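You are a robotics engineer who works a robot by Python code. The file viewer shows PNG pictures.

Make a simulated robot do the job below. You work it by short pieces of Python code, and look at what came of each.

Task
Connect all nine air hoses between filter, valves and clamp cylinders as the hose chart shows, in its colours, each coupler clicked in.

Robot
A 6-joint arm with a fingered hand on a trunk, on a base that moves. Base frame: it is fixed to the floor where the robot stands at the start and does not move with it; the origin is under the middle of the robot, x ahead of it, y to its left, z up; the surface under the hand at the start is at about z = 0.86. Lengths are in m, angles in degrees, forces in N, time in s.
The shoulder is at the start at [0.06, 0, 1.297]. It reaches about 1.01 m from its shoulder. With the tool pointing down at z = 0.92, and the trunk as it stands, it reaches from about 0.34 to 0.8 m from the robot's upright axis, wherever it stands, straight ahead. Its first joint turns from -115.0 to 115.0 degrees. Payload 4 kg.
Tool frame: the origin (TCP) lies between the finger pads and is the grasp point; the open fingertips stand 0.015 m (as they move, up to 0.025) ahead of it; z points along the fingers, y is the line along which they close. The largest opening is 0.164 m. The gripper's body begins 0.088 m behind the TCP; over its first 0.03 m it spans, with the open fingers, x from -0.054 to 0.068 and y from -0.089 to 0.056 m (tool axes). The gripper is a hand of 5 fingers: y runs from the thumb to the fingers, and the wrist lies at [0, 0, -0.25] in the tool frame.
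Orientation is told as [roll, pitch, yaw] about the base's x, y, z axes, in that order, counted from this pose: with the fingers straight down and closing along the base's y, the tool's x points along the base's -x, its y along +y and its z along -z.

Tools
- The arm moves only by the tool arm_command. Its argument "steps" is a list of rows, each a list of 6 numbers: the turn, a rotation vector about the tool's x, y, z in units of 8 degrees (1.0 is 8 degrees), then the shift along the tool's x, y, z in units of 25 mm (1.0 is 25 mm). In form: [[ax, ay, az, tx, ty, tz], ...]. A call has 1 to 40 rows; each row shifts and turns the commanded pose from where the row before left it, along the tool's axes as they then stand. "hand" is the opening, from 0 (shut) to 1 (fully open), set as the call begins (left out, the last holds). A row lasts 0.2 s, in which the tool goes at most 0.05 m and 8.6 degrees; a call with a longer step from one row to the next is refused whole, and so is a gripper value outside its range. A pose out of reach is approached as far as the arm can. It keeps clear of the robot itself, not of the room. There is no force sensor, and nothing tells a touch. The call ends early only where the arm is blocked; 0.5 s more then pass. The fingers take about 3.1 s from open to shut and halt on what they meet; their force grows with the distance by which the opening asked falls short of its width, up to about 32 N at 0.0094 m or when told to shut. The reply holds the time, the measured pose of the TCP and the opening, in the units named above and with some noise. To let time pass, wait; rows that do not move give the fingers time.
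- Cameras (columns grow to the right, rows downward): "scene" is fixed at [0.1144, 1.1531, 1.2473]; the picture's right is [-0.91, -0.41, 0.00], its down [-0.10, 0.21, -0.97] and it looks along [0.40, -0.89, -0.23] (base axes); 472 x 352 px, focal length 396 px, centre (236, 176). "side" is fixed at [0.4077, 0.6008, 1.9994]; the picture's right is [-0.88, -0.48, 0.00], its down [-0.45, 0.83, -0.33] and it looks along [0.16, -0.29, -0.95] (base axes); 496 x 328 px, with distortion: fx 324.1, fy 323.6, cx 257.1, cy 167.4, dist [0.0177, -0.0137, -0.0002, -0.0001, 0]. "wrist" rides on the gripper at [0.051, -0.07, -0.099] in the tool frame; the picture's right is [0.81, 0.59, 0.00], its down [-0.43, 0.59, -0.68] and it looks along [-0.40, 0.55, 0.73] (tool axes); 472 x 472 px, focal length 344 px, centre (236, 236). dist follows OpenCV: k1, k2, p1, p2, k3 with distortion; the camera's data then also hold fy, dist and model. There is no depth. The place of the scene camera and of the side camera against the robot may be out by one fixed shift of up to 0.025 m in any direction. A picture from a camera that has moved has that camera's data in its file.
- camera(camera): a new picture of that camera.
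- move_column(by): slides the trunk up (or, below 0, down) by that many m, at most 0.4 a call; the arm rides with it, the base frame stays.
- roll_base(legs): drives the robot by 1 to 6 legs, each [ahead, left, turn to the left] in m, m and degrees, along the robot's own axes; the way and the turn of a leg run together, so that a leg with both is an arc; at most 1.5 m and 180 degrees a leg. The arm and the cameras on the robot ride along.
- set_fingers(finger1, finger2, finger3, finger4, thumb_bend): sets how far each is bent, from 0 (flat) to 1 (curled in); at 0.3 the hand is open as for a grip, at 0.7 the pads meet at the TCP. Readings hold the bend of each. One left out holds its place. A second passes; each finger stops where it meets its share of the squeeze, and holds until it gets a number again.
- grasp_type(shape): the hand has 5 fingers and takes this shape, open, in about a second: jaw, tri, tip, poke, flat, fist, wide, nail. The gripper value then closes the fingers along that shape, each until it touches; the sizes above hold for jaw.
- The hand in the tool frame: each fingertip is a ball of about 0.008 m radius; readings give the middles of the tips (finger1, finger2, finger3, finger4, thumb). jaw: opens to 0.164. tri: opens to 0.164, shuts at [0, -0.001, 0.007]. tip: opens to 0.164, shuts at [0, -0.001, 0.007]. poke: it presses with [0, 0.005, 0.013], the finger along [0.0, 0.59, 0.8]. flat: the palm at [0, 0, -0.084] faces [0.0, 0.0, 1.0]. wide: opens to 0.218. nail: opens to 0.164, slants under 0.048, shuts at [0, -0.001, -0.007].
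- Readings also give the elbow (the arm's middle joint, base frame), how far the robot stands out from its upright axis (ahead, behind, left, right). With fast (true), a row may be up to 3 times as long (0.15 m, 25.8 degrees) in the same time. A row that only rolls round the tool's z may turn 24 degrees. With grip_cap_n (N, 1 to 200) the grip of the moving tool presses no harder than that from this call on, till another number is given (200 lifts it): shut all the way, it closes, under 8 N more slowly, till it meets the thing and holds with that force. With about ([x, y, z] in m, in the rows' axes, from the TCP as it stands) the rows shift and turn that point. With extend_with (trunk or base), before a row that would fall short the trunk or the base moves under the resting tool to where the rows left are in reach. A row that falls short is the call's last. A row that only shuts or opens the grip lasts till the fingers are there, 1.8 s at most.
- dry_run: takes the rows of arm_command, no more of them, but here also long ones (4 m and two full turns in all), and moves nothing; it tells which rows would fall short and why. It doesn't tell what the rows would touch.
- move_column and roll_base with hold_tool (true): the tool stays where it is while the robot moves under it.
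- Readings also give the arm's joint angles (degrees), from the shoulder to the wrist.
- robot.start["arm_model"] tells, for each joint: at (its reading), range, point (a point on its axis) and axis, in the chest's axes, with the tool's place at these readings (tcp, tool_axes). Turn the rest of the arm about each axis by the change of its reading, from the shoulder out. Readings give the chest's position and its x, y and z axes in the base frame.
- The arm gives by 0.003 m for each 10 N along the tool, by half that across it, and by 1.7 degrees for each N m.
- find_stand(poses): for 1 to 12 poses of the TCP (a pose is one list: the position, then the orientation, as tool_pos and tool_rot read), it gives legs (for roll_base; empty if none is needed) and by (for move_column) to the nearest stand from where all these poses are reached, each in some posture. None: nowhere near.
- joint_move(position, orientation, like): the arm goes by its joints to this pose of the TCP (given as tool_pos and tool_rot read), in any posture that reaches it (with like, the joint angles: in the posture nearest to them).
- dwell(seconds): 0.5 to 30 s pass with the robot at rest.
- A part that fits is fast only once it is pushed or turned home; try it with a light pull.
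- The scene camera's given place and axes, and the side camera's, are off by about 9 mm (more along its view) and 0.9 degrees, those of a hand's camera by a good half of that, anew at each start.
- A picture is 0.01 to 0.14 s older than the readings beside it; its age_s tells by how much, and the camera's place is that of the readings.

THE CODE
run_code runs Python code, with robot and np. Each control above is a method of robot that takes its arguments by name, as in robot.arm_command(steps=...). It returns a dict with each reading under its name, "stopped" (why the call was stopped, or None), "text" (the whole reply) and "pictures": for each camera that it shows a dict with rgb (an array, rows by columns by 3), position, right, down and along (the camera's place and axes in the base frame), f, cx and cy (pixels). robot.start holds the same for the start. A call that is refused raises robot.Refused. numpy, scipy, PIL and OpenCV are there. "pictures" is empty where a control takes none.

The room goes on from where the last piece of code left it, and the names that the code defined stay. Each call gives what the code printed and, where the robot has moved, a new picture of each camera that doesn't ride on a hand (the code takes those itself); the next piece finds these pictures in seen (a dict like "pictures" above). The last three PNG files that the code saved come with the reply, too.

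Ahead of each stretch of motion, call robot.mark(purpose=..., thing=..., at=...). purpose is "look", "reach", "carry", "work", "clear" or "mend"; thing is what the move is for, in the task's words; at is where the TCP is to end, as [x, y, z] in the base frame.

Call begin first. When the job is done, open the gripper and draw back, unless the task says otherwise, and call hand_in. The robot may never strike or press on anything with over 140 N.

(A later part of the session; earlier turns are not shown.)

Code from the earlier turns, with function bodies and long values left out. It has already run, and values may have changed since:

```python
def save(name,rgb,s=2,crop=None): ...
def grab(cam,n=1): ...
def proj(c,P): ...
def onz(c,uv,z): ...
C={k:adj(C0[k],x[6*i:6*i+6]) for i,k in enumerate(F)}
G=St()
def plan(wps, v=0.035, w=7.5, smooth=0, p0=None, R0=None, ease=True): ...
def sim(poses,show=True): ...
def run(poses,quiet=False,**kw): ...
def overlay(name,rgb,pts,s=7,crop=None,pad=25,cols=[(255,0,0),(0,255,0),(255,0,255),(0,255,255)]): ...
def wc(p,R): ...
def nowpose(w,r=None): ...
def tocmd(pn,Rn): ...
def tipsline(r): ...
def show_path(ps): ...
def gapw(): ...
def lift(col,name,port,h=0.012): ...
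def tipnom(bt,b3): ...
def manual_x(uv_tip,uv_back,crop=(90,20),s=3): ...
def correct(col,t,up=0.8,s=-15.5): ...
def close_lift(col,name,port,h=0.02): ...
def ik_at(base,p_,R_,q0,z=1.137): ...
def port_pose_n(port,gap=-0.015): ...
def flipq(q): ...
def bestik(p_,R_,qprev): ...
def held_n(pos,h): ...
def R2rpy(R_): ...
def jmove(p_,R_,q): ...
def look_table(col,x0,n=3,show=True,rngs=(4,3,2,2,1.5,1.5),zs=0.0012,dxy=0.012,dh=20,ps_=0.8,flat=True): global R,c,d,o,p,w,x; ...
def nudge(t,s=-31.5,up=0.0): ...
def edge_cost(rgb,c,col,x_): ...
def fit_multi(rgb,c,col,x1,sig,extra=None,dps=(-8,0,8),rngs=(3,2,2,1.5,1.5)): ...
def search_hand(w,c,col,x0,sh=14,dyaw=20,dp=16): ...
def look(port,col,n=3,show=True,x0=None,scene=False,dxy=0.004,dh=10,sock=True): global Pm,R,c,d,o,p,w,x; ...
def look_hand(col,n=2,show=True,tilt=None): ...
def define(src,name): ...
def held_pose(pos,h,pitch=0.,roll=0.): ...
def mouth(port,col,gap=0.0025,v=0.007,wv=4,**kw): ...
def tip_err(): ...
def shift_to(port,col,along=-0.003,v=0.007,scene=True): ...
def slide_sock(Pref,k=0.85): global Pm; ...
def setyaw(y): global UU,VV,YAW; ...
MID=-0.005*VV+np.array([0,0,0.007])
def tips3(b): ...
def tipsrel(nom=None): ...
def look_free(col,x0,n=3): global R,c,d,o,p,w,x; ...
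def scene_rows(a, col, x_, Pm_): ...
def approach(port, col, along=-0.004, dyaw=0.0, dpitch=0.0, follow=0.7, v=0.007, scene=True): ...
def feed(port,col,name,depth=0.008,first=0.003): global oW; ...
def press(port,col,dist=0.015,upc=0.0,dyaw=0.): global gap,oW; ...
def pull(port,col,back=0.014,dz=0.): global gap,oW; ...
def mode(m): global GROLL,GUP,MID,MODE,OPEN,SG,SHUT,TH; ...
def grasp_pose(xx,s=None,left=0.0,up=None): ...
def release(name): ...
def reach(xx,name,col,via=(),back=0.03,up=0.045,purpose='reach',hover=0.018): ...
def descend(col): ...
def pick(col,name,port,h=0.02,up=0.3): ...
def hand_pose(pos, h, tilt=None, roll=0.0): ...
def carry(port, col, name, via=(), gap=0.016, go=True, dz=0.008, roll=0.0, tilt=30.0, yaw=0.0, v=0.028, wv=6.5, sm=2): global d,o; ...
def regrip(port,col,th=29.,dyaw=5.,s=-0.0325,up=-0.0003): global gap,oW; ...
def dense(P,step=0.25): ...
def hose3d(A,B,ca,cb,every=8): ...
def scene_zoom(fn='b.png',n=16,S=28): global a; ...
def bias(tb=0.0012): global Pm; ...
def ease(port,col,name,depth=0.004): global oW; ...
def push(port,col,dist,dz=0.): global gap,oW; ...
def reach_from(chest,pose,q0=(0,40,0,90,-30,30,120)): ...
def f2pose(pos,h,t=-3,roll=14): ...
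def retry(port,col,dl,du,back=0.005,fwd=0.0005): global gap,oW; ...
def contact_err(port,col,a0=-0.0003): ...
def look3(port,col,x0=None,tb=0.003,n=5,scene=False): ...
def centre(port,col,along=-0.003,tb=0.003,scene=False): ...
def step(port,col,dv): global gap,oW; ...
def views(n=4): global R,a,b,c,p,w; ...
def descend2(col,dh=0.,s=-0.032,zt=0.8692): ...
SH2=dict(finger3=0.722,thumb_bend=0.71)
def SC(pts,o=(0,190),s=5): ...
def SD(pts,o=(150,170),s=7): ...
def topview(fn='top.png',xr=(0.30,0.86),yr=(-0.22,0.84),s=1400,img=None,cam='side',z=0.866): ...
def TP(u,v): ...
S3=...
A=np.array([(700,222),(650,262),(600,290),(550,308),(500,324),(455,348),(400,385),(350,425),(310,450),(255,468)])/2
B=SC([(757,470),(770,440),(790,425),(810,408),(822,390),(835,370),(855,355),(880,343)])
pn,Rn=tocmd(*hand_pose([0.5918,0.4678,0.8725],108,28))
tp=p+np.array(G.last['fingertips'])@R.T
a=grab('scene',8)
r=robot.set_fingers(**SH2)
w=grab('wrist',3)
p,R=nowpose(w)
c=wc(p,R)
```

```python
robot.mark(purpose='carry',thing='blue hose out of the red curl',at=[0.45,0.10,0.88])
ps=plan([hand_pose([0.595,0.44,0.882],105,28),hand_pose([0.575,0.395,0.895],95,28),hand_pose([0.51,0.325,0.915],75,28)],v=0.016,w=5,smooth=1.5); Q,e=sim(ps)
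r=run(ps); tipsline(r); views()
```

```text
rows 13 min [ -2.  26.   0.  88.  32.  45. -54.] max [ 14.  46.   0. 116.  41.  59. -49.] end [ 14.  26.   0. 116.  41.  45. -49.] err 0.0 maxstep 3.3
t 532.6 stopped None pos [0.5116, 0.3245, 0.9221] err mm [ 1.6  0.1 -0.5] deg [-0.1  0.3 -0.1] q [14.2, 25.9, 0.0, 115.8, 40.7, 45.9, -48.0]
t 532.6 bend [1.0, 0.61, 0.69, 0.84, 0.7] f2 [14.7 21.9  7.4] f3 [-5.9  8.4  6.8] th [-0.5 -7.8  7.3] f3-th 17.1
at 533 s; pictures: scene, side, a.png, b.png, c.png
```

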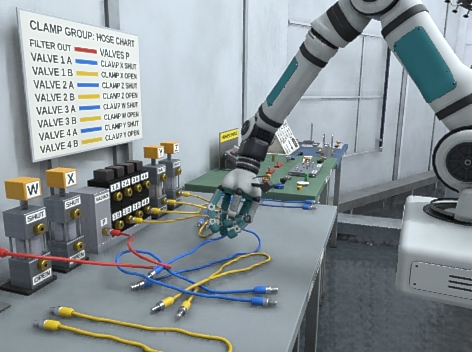

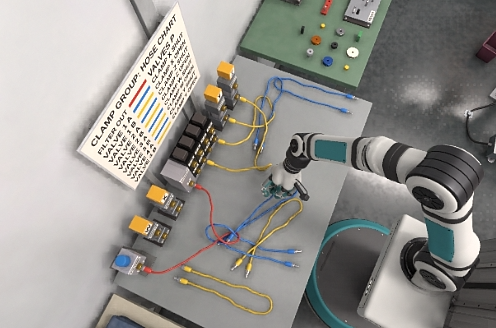

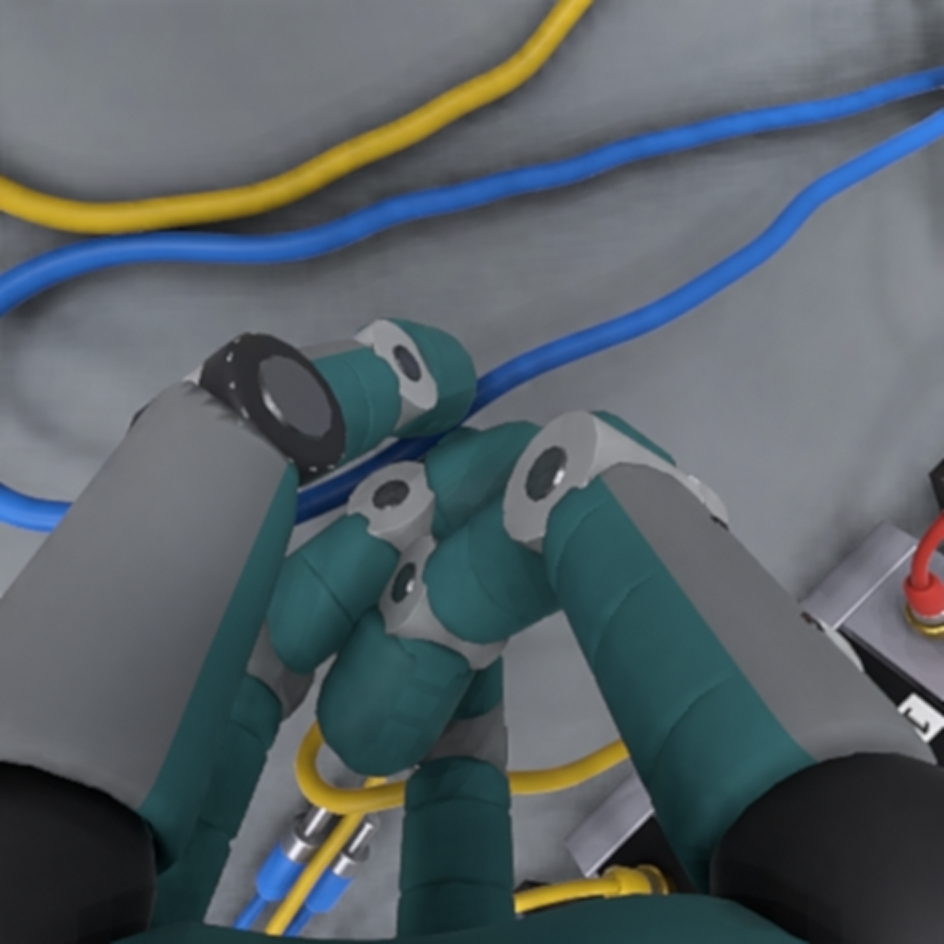

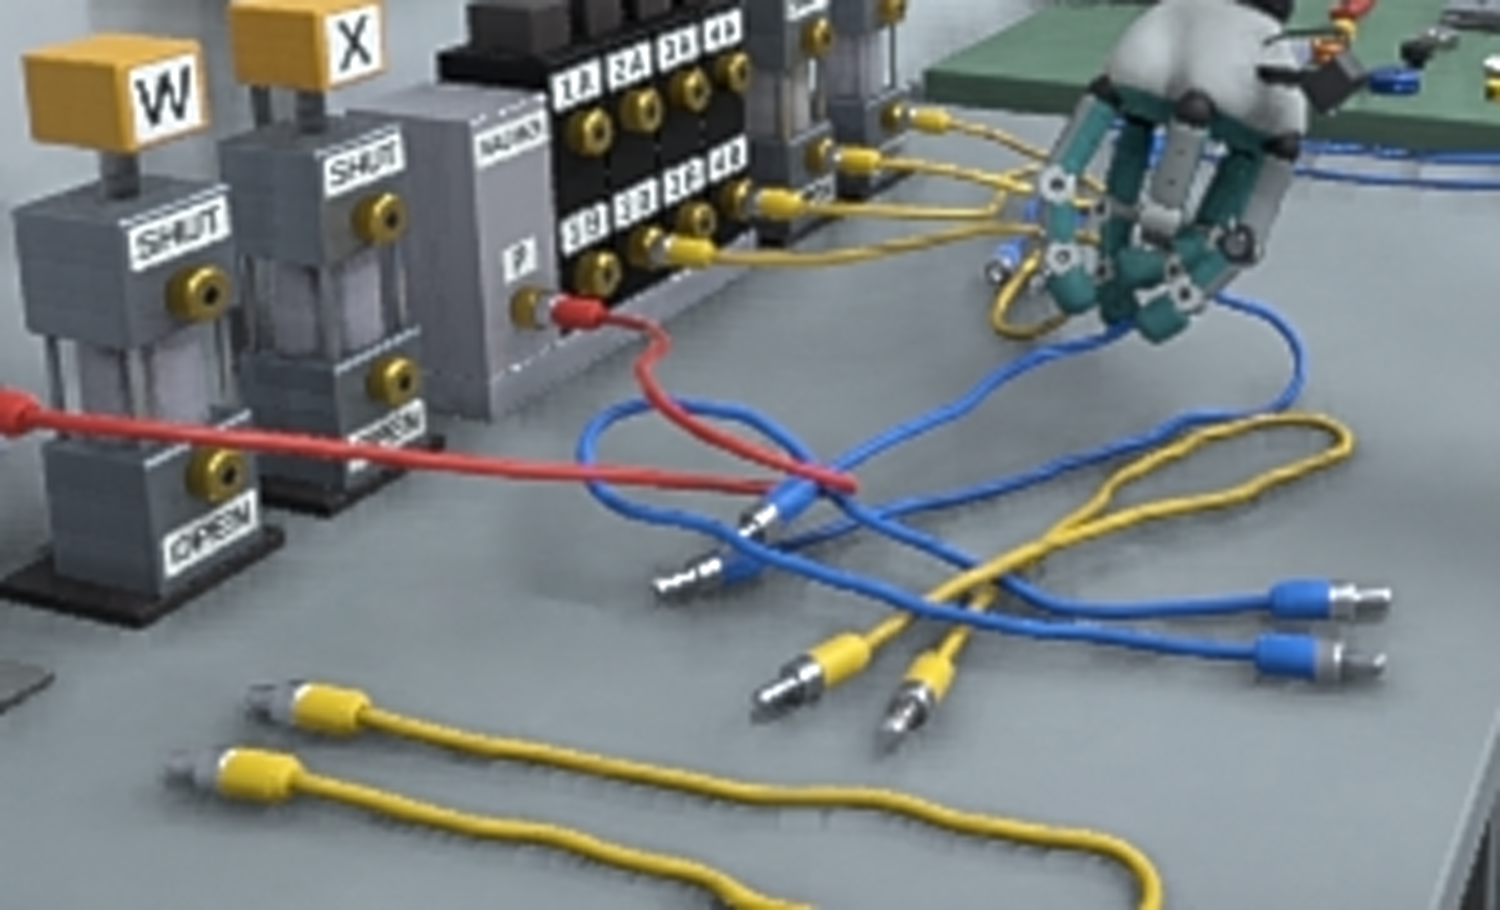

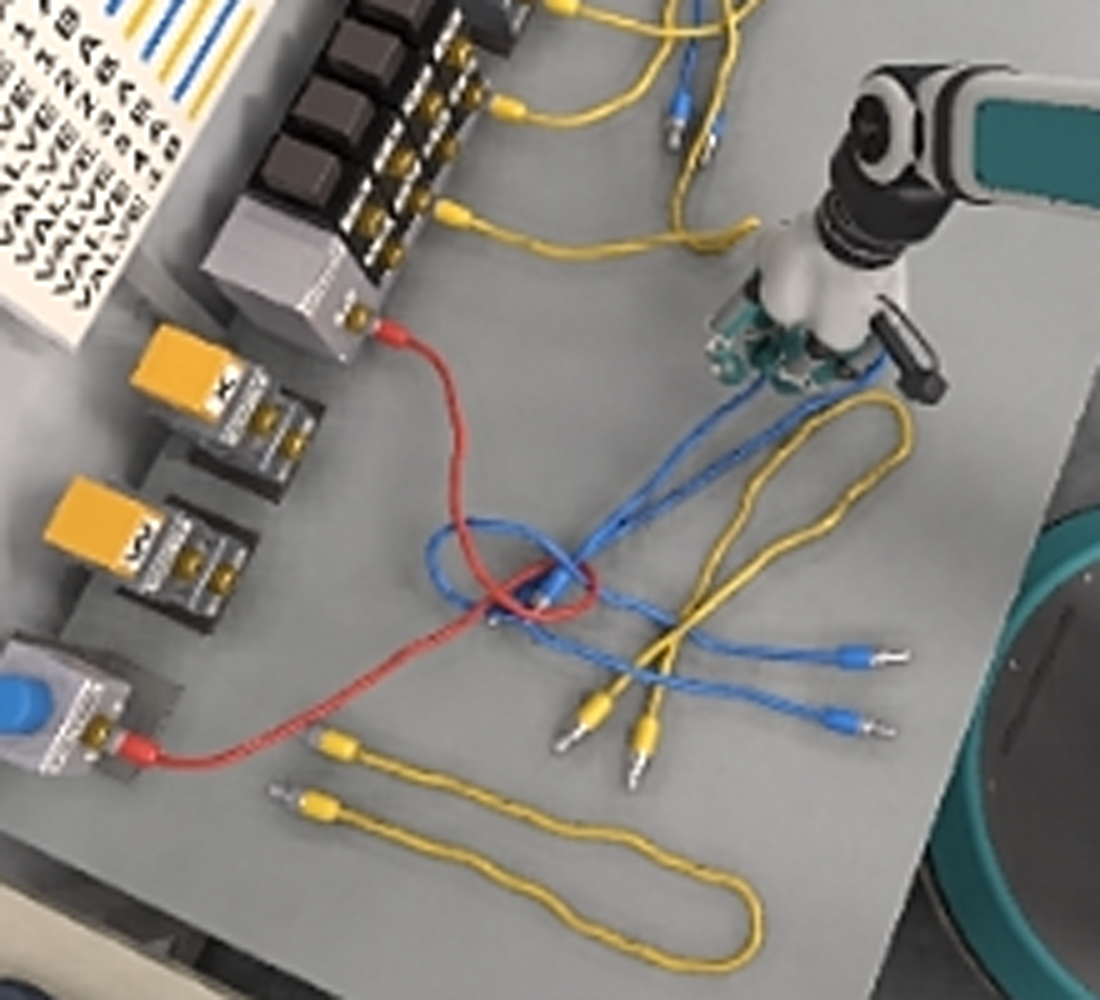

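```python
a=grab('scene',16); save('b.png',a['rgb'],14,(105,240,205,305)); b=grab('side',16); save('c.png',b['rgb'],18,(198,212,258,262))
```

```text
at 533 s; pictures: b.png, c.png
```

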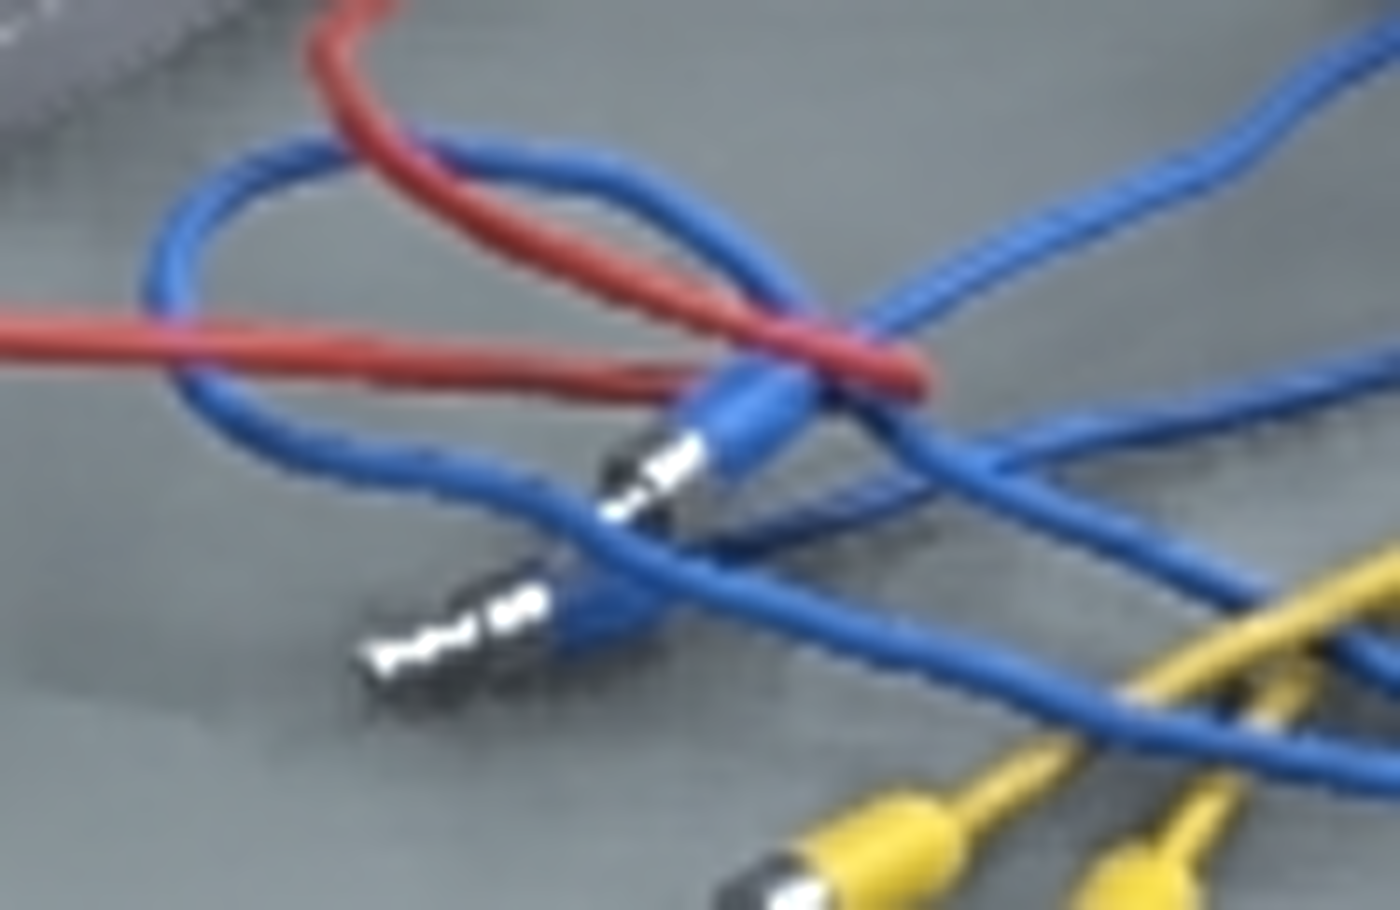

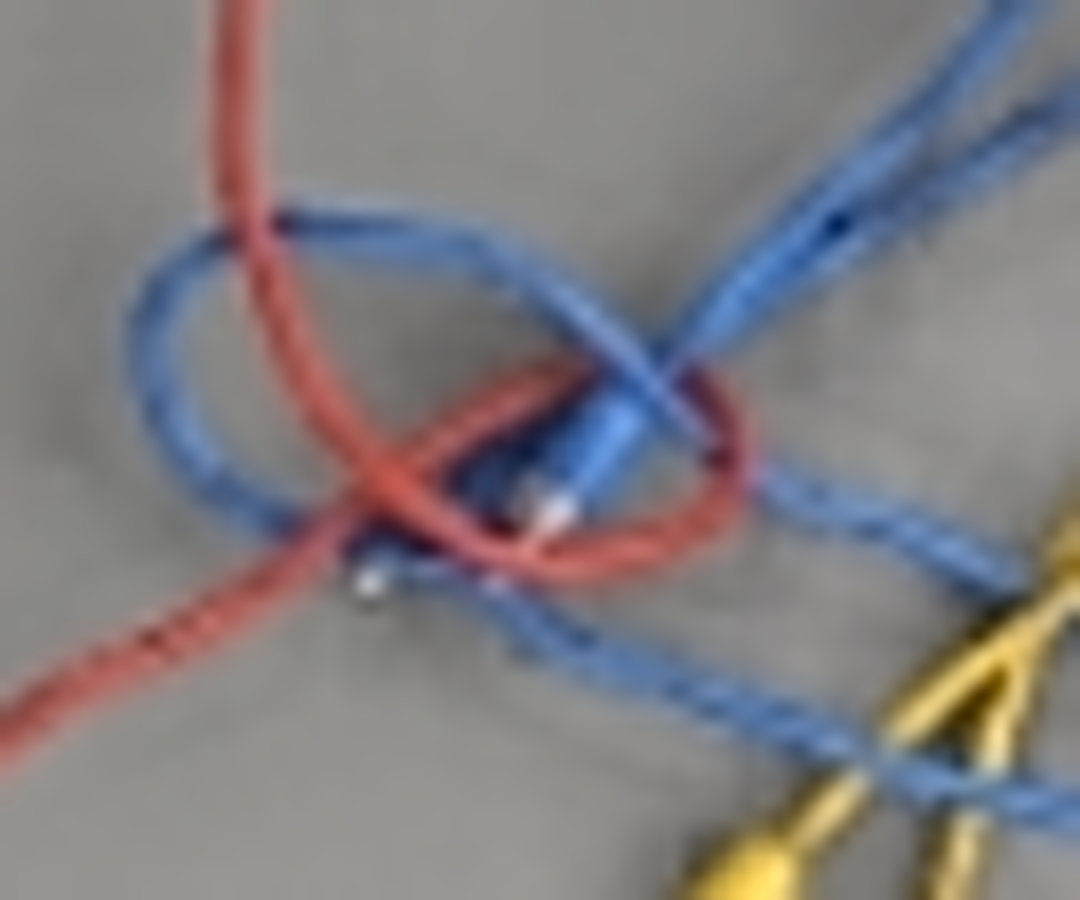

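```python
robot.mark(purpose='mend',thing='blue coupler caught in the red curl',at=[0.55,0.47,1.07])
ps=plan([hand_pose([0.53,0.385,0.945],80,15),hand_pose([0.548,0.45,1.0],85,-7)],v=0.018,w=6,smooth=1.5); Q,e=sim(ps)
r=run(ps); tipsline(r)
a=grab('scene',10); save('b.png',a['rgb'],9,(95,200,235,310)); b=grab('side',10); save('c.png',b['rgb'],12,(190,195,275,275)); w=grab('wrist',2); save('a.png',w['rgb'],2)
```

```text
rows 11 min [-17.  23.   0.  97.  -7.  44. -46.] max [ 13.  26.   0. 116.  40.  61.   8.] end [-17.  26.   0.  97.  -7.  61.   8.] err 0.0 maxstep 7.1
t 535.4 stopped None pos [0.5507, 0.4538, 1.0065] err mm [ 2.2 -0.1 -0.1] deg [ 0.1 -0.1 -0.1] q [-16.5, 25.5, 0.0, 96.8, -7.3, 60.3, 7.5]
t 535.4 bend [1.0, 0.61, 0.69, 0.84, 0.7] f2 [14.7 21.9  7.4] f3 [-5.9  8.4  6.8] th [-0.5 -7.8  7.3] f3-th 17.1
at 536 s; pictures: scene, side, b.png, c.png, a.png
```

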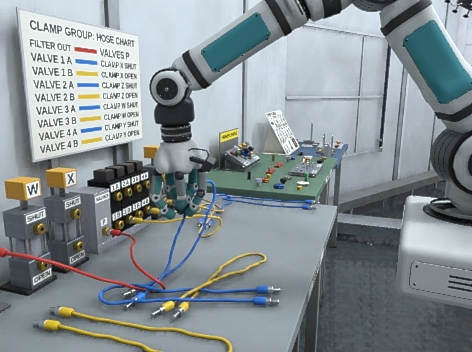

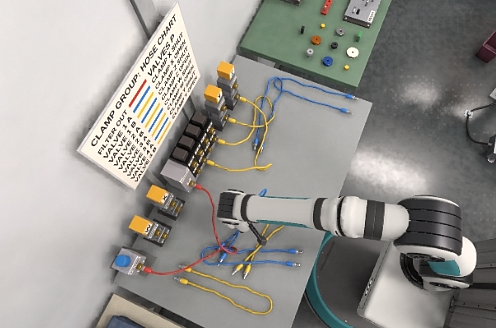

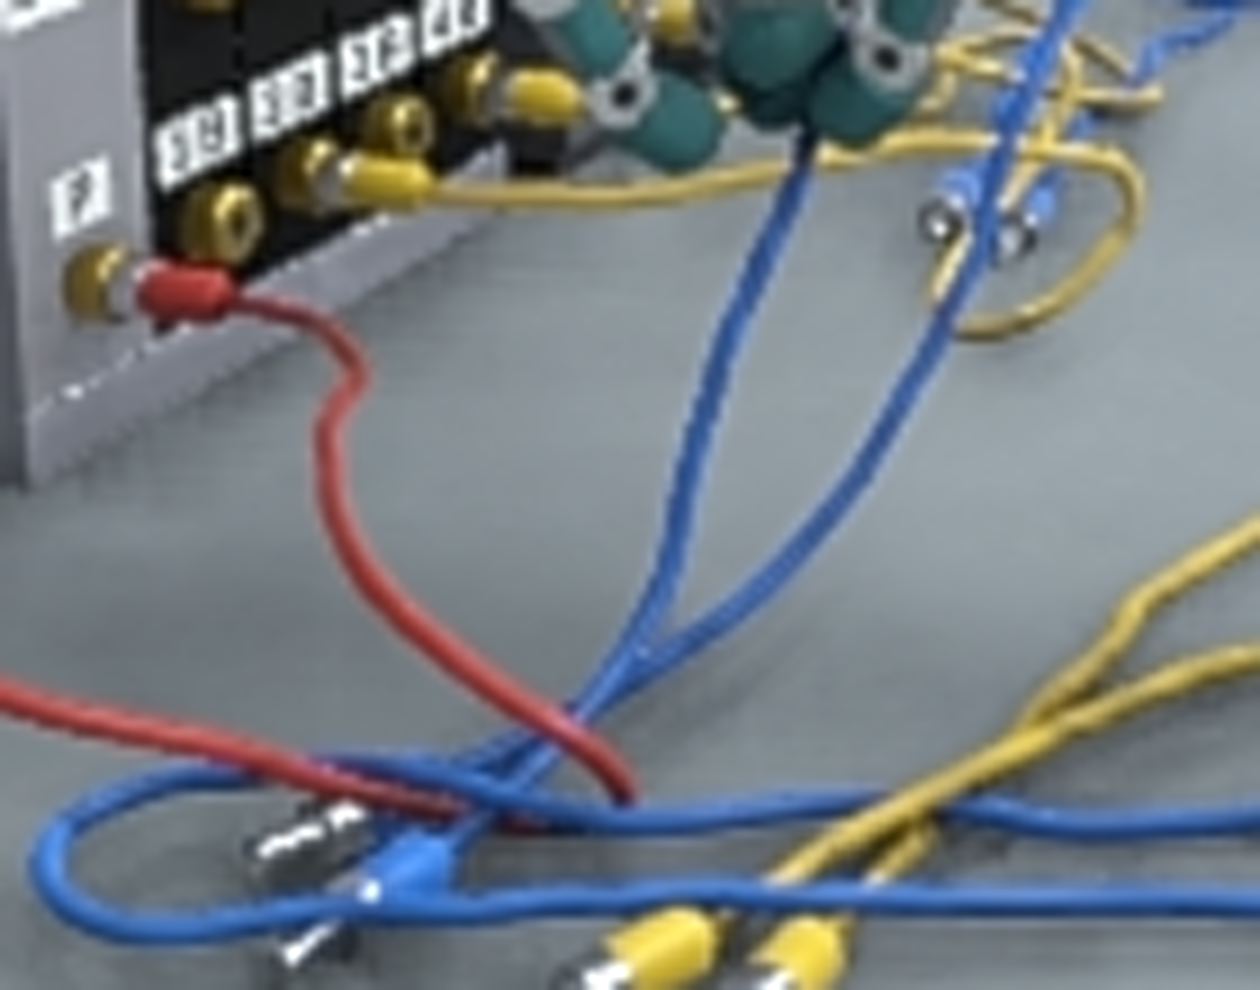

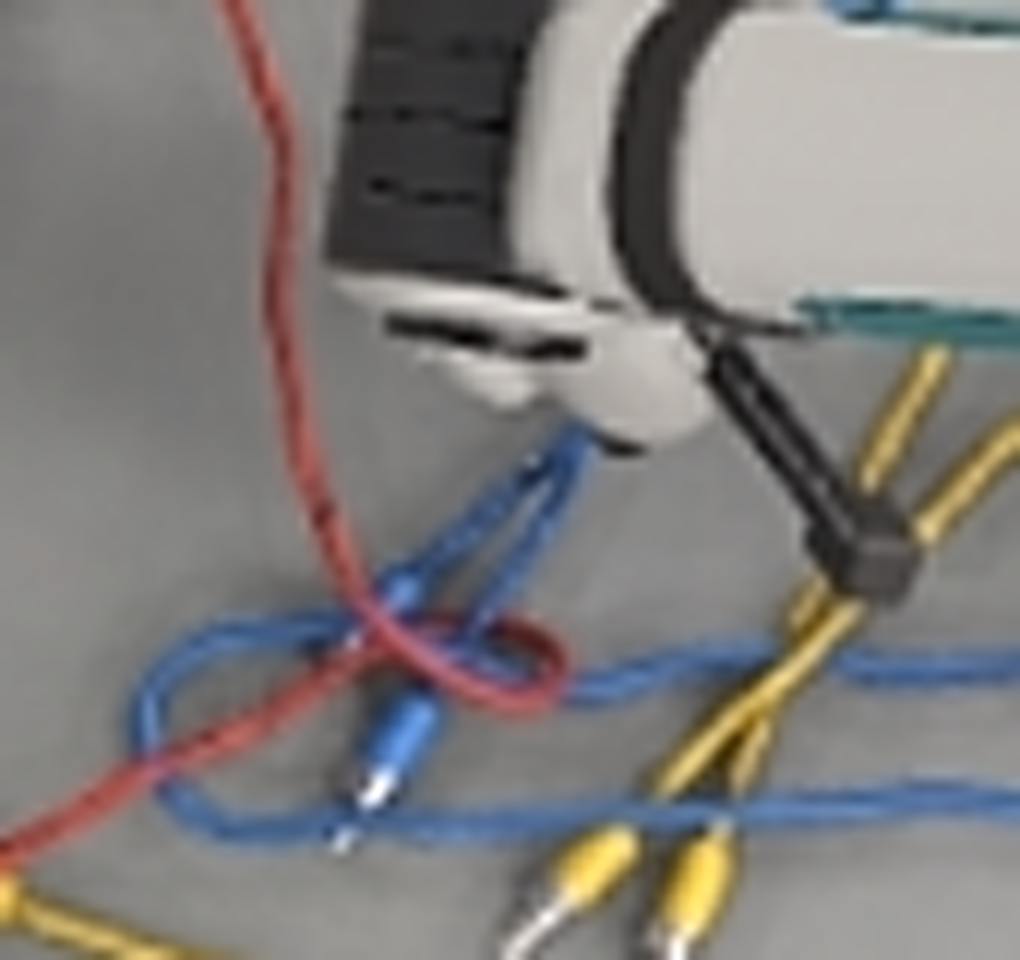

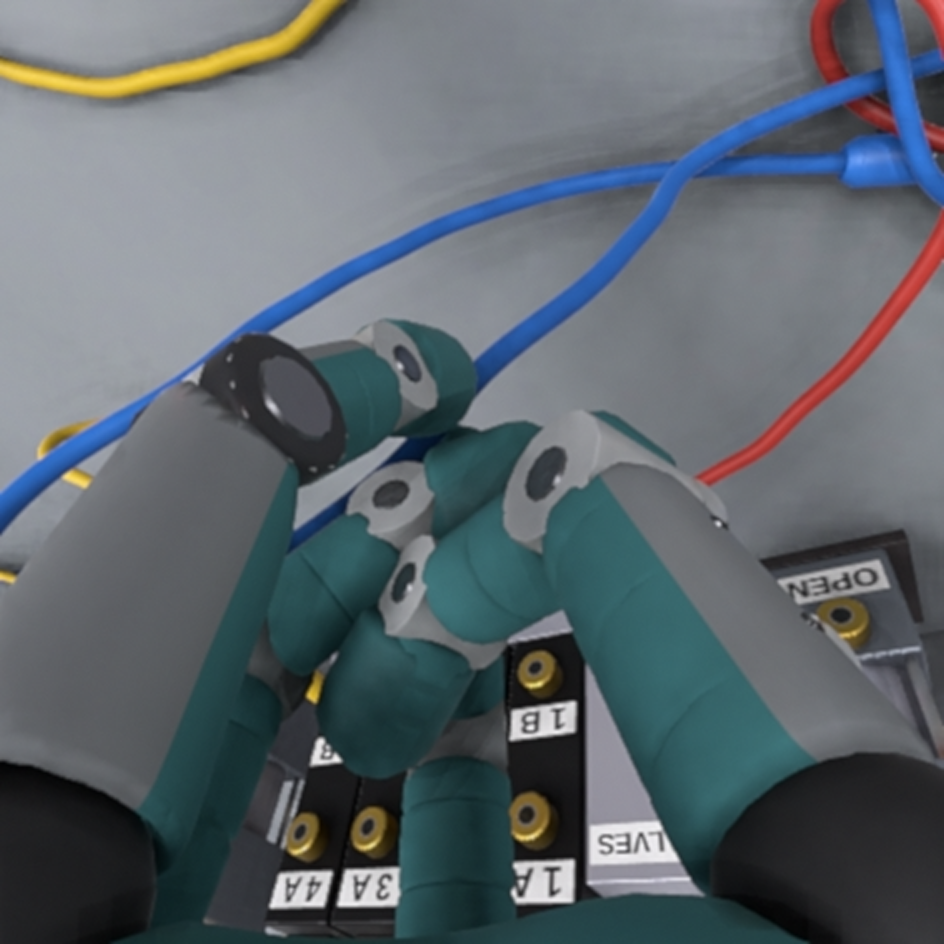

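```python
ps=plan([hand_pose([0.552,0.485,1.05],85,-15),hand_pose([0.552,0.485,1.095],85,-20)],v=0.012,w=5,smooth=1.0); Q,e=sim(ps)
r=run(ps); tipsline(r)
a=grab('scene',10); save('b.png',a['rgb'],9,(95,200,235,310)); b=grab('side',10); save('c.png',b['rgb'],12,(190,195,275,275)); w=grab('wrist',2); save('a.png',w['rgb'],2)
```

```text
rows 10 min [-25.  26.   0.  82. -17.  62.   9.] max [-17.  27.   0.  96.  -8.  81.  16.] end [-25.  27.   0.  82. -17.  81.  16.] err 0.0 maxstep 2.5
t 538.1 stopped None pos [0.5547, 0.4906, 1.0993] err mm [ 2.1  0.3 -1.2] deg [ 0.2 -0.5 -0. ] q [-24.8, 26.9, 0.0, 82.6, -17.5, 80.6, 16.5]
t 538.1 bend [1.0, 0.61, 0.69, 0.84, 0.7] f2 [14.7 21.9  7.4] f3 [-5.9  8.4  6.8] th [-0.5 -7.8  7.3] f3-th 17.1
at 541 s; pictures: scene, side, b.png, c.png, a.png
```

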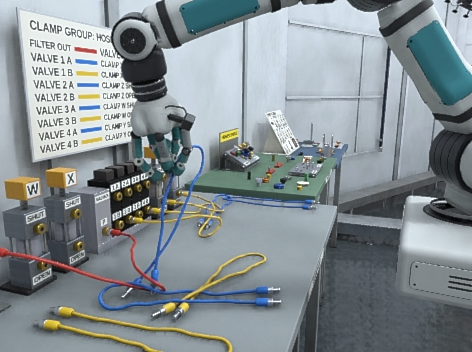

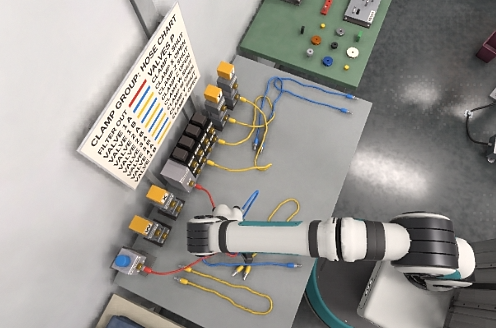

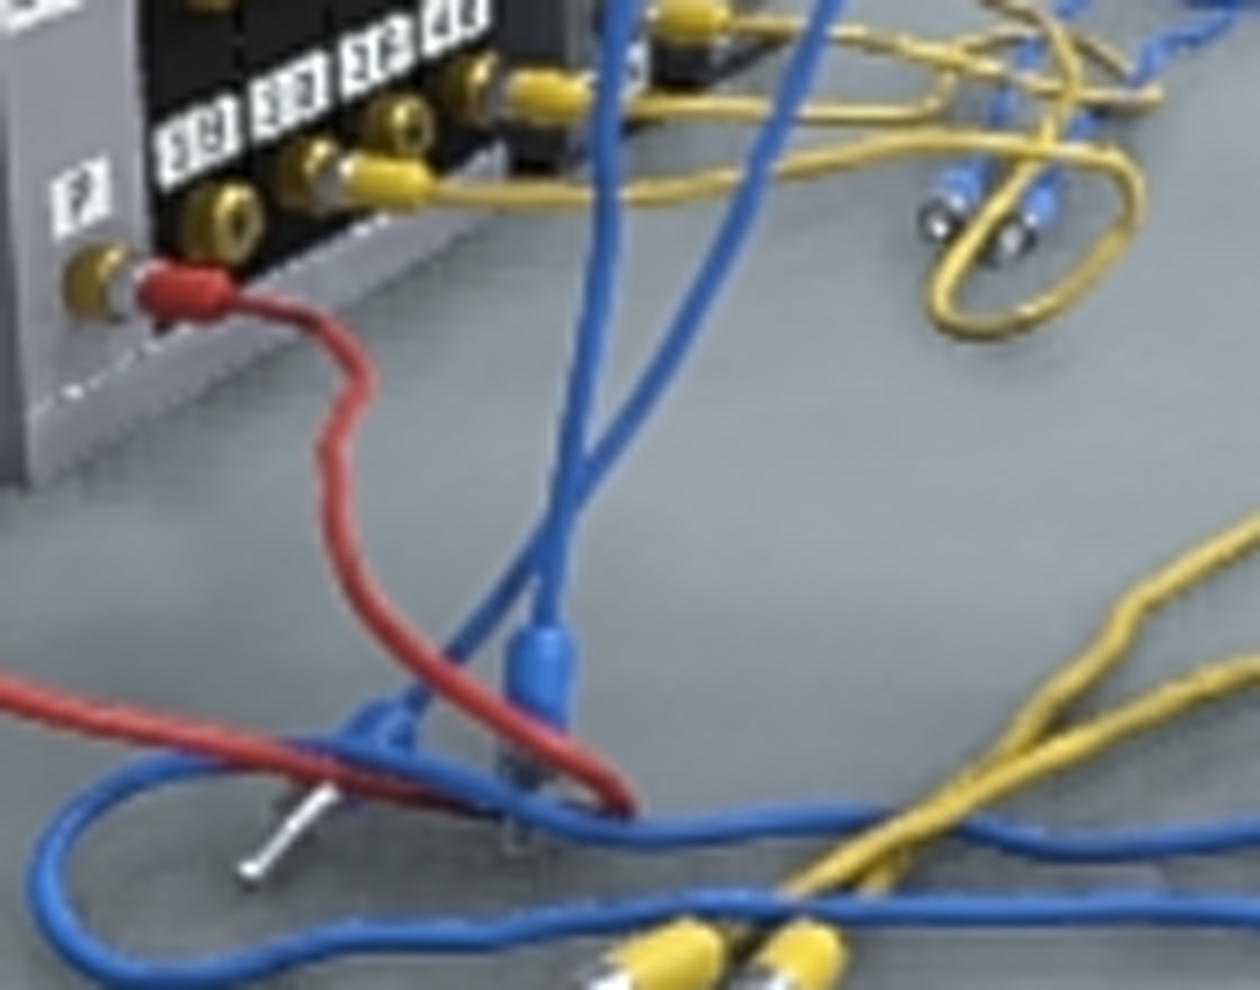

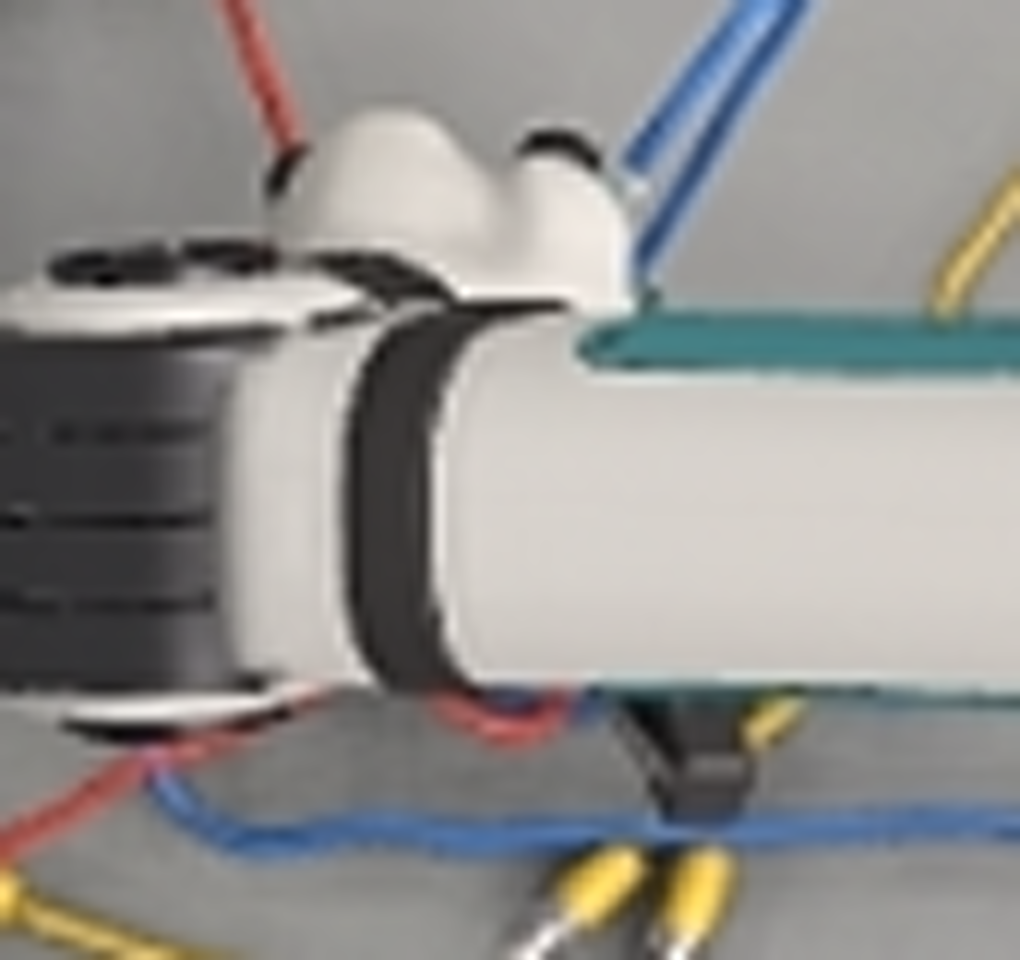

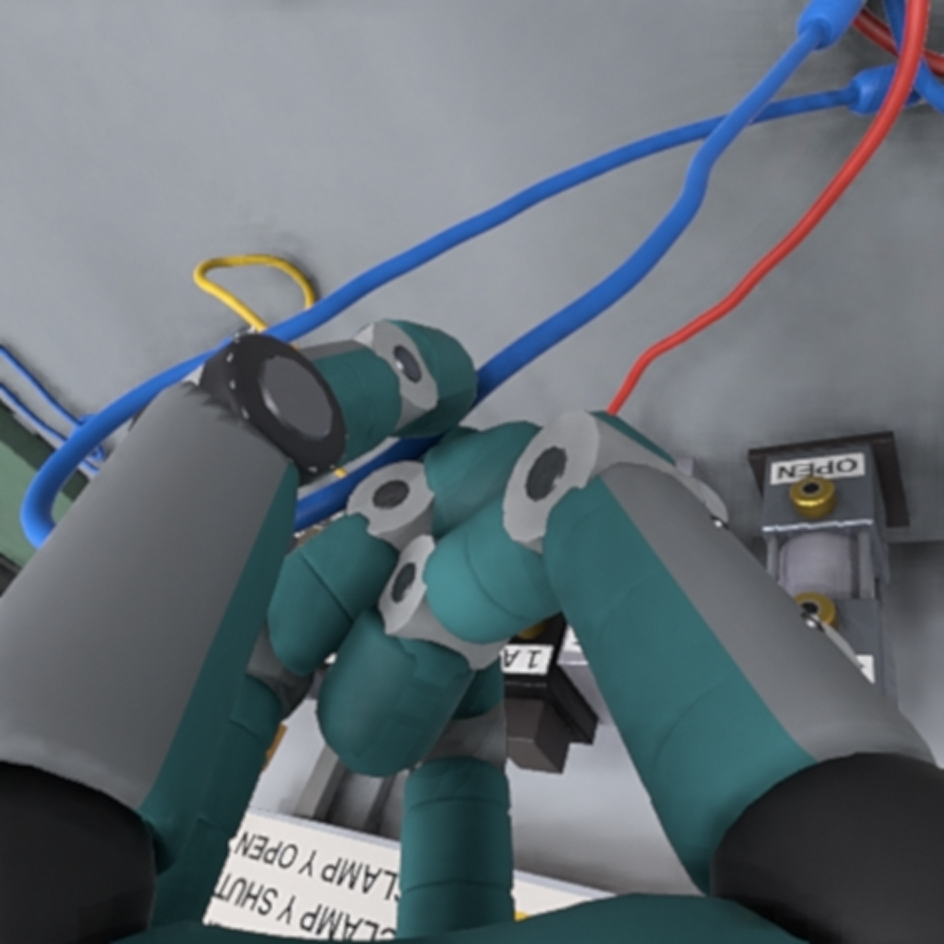

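```python
robot.mark(purpose='carry',thing='freed blue hose to the free table',at=[0.44,0.05,0.885])
ps=plan([hand_pose([0.548,0.42,1.115],85,-8),hand_pose([0.53,0.24,1.10],75,-5),hand_pose([0.49,0.14,1.03],66,5)],v=0.025,w=5,smooth=1.5); Q,e=sim(ps); assert np.abs(Q[:,5]).max()<81
r=run(ps); tipsline(r)
im=topview(); a=grab('scene',6); save('b.png',a['rgb'],7,(170,150,340,300)); w=grab('wrist',2); save('a.png',w['rgb'],2)
```

```text
rows 17 min [-24.  14.   0.  83. -16.  59. -21.] max [ 24.  26.   0. 105.   6.  80.  15.] end [ 24.  16.   0. 105.   6.  59. -21.] err 0.0 maxstep 4.7
t 545.1 stopped None pos [0.4917, 0.1422, 1.039] err mm [ 0.6 -0.   1.8] deg [-0.5 -0.  -0.1] q [23.9, 16.0, 0.0, 105.5, 5.6, 58.5, -20.7]
t 545.1 bend [1.0, 0.61, 0.69, 0.84, 0.7] f2 [14.7 21.9  7.4] f3 [-5.9  8.4  6.8] th [-0.5 -7.8  7.3] f3-th 17.1
at 545 s; pictures: scene, side, top.png, b.png, a.png
```

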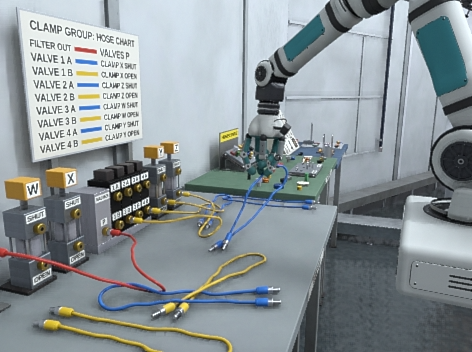

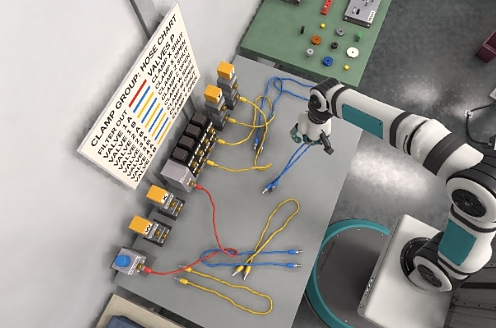

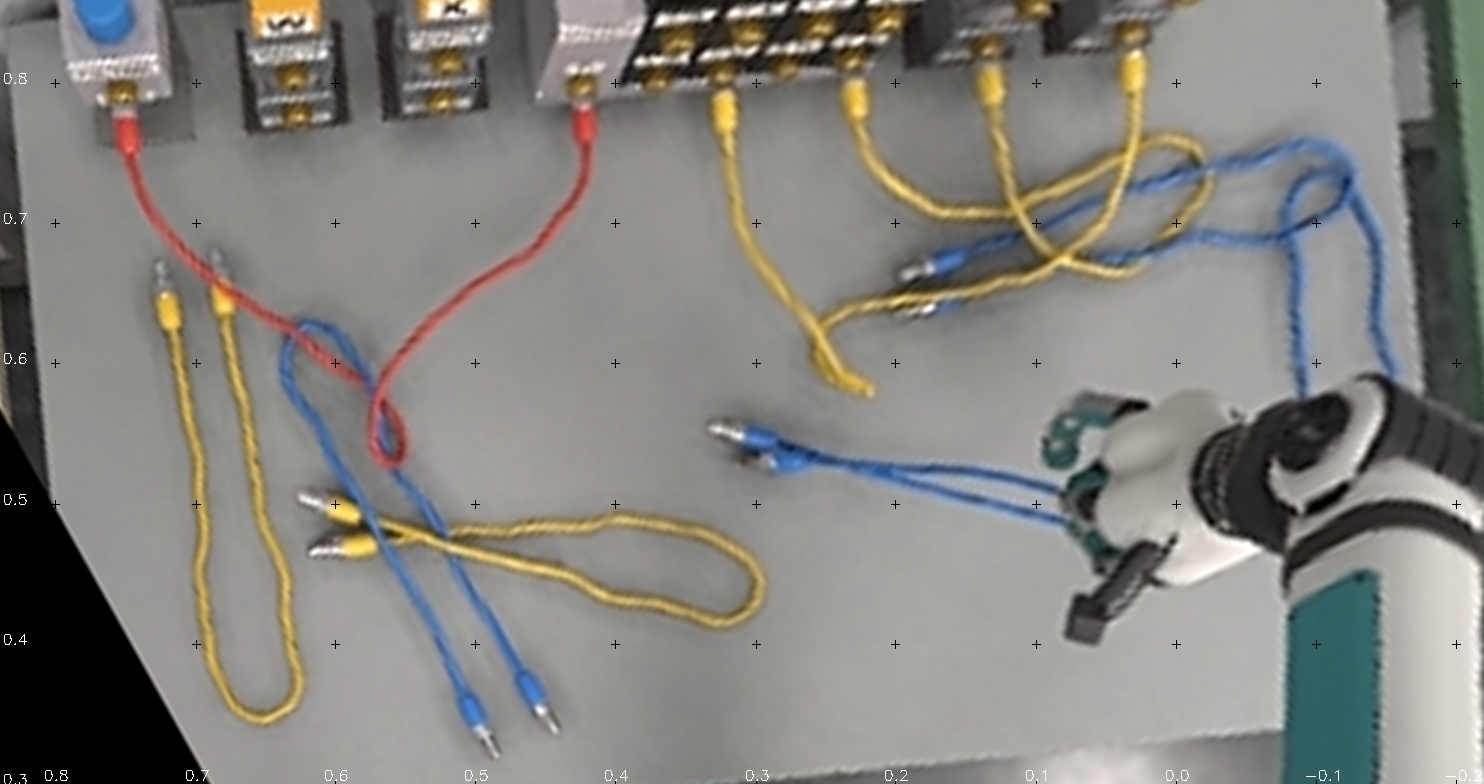

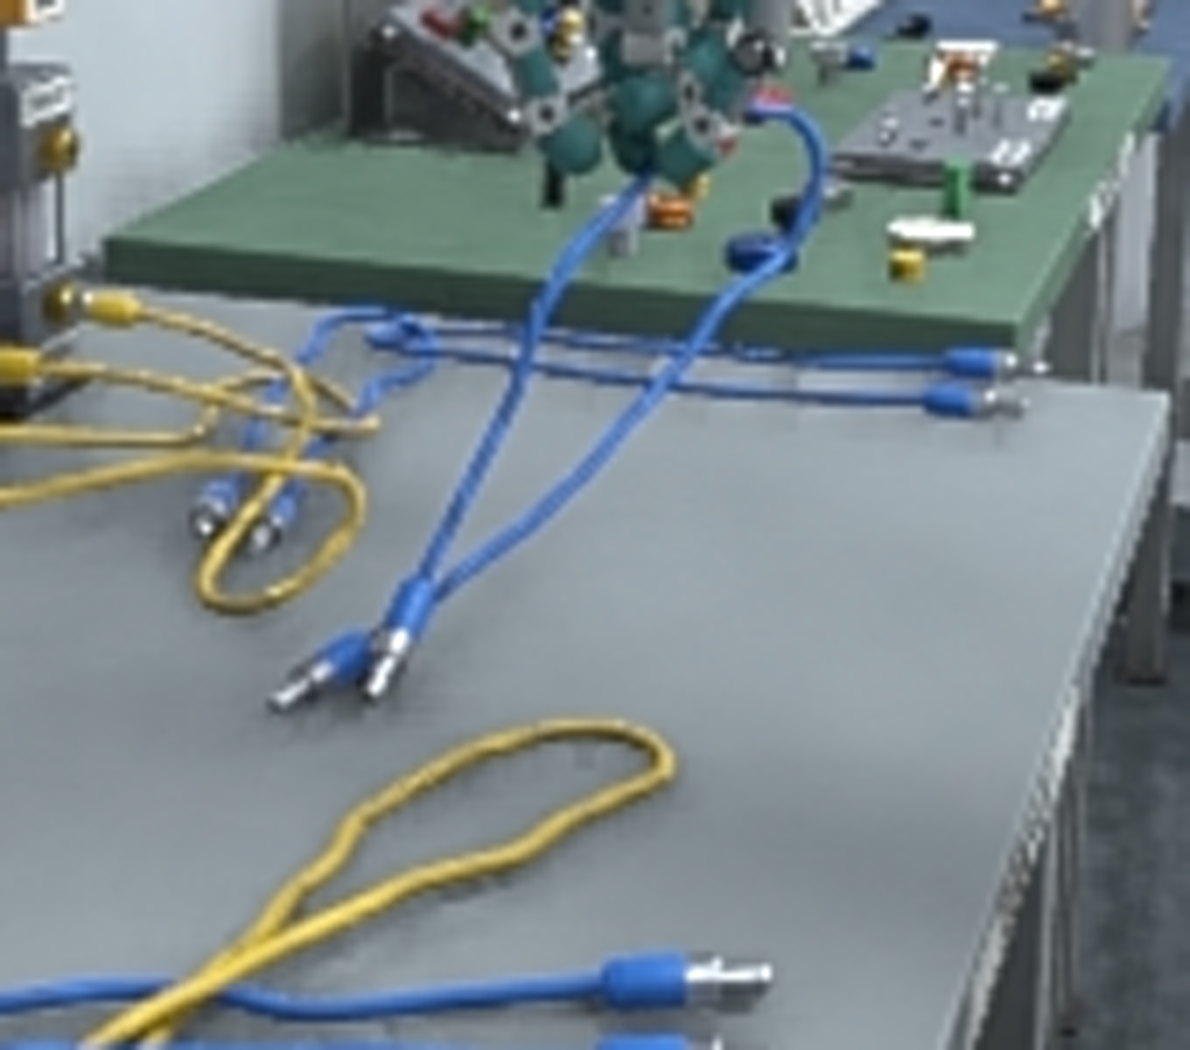

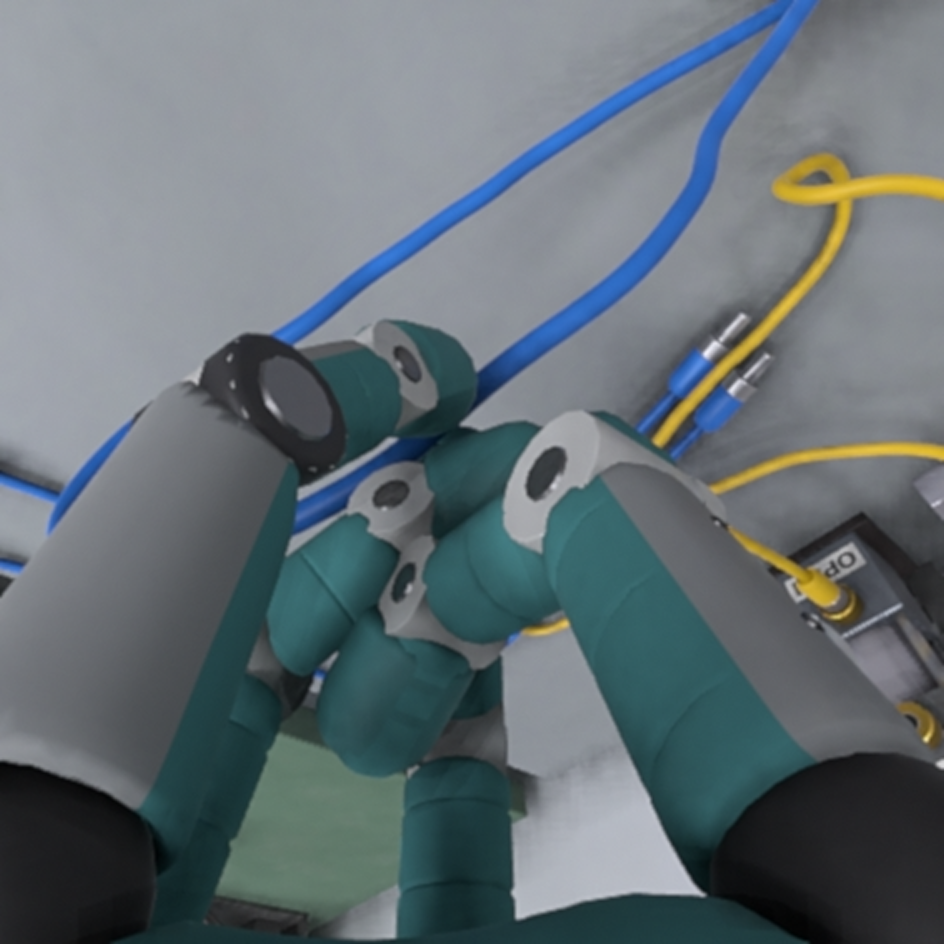

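```python
ps=plan([hand_pose([0.46,0.115,1.04],84,3),hand_pose([0.457,0.07,0.97],86,15),hand_pose([0.455,0.045,0.90],86,26),(*hand_pose([0.455,0.042,0.874],86,28),0.010)],v=0.02,w=6,smooth=1.5); Q,e=sim(ps); assert np.abs(Q[:,5]).max()<81
r=run(ps); tipsline(r)
im=topview(); a=grab('scene',6); save('b.png',a['rgb'],7,(170,150,340,300)); w=grab('wrist',2); save('a.png',w['rgb'],2)
```

```text
rows 16 min [ 24.  14.   0.  92.   4.  59. -71.] max [ 44.  44.   0. 107.  24.  65. -23.] end [ 44.  44.   0.  92.  24.  65. -71.] err 0.0 maxstep 6.0
t 548.8 stopped None pos [0.4567, 0.0409, 0.8823] err mm [ 1.6 -0.5  0.7] deg [-0.3 -0.1  0.2] q [43.5, 43.5, 0.0, 92.0, 23.3, 64.8, -71.4]
t 548.8 bend [1.0, 0.61, 0.69, 0.84, 0.7] f2 [14.7 21.9  7.4] f3 [-5.9  8.4  6.8] th [-0.5 -7.8  7.3] f3-th 17.1
at 549 s; pictures: scene, side, top.png, b.png, a.png
```

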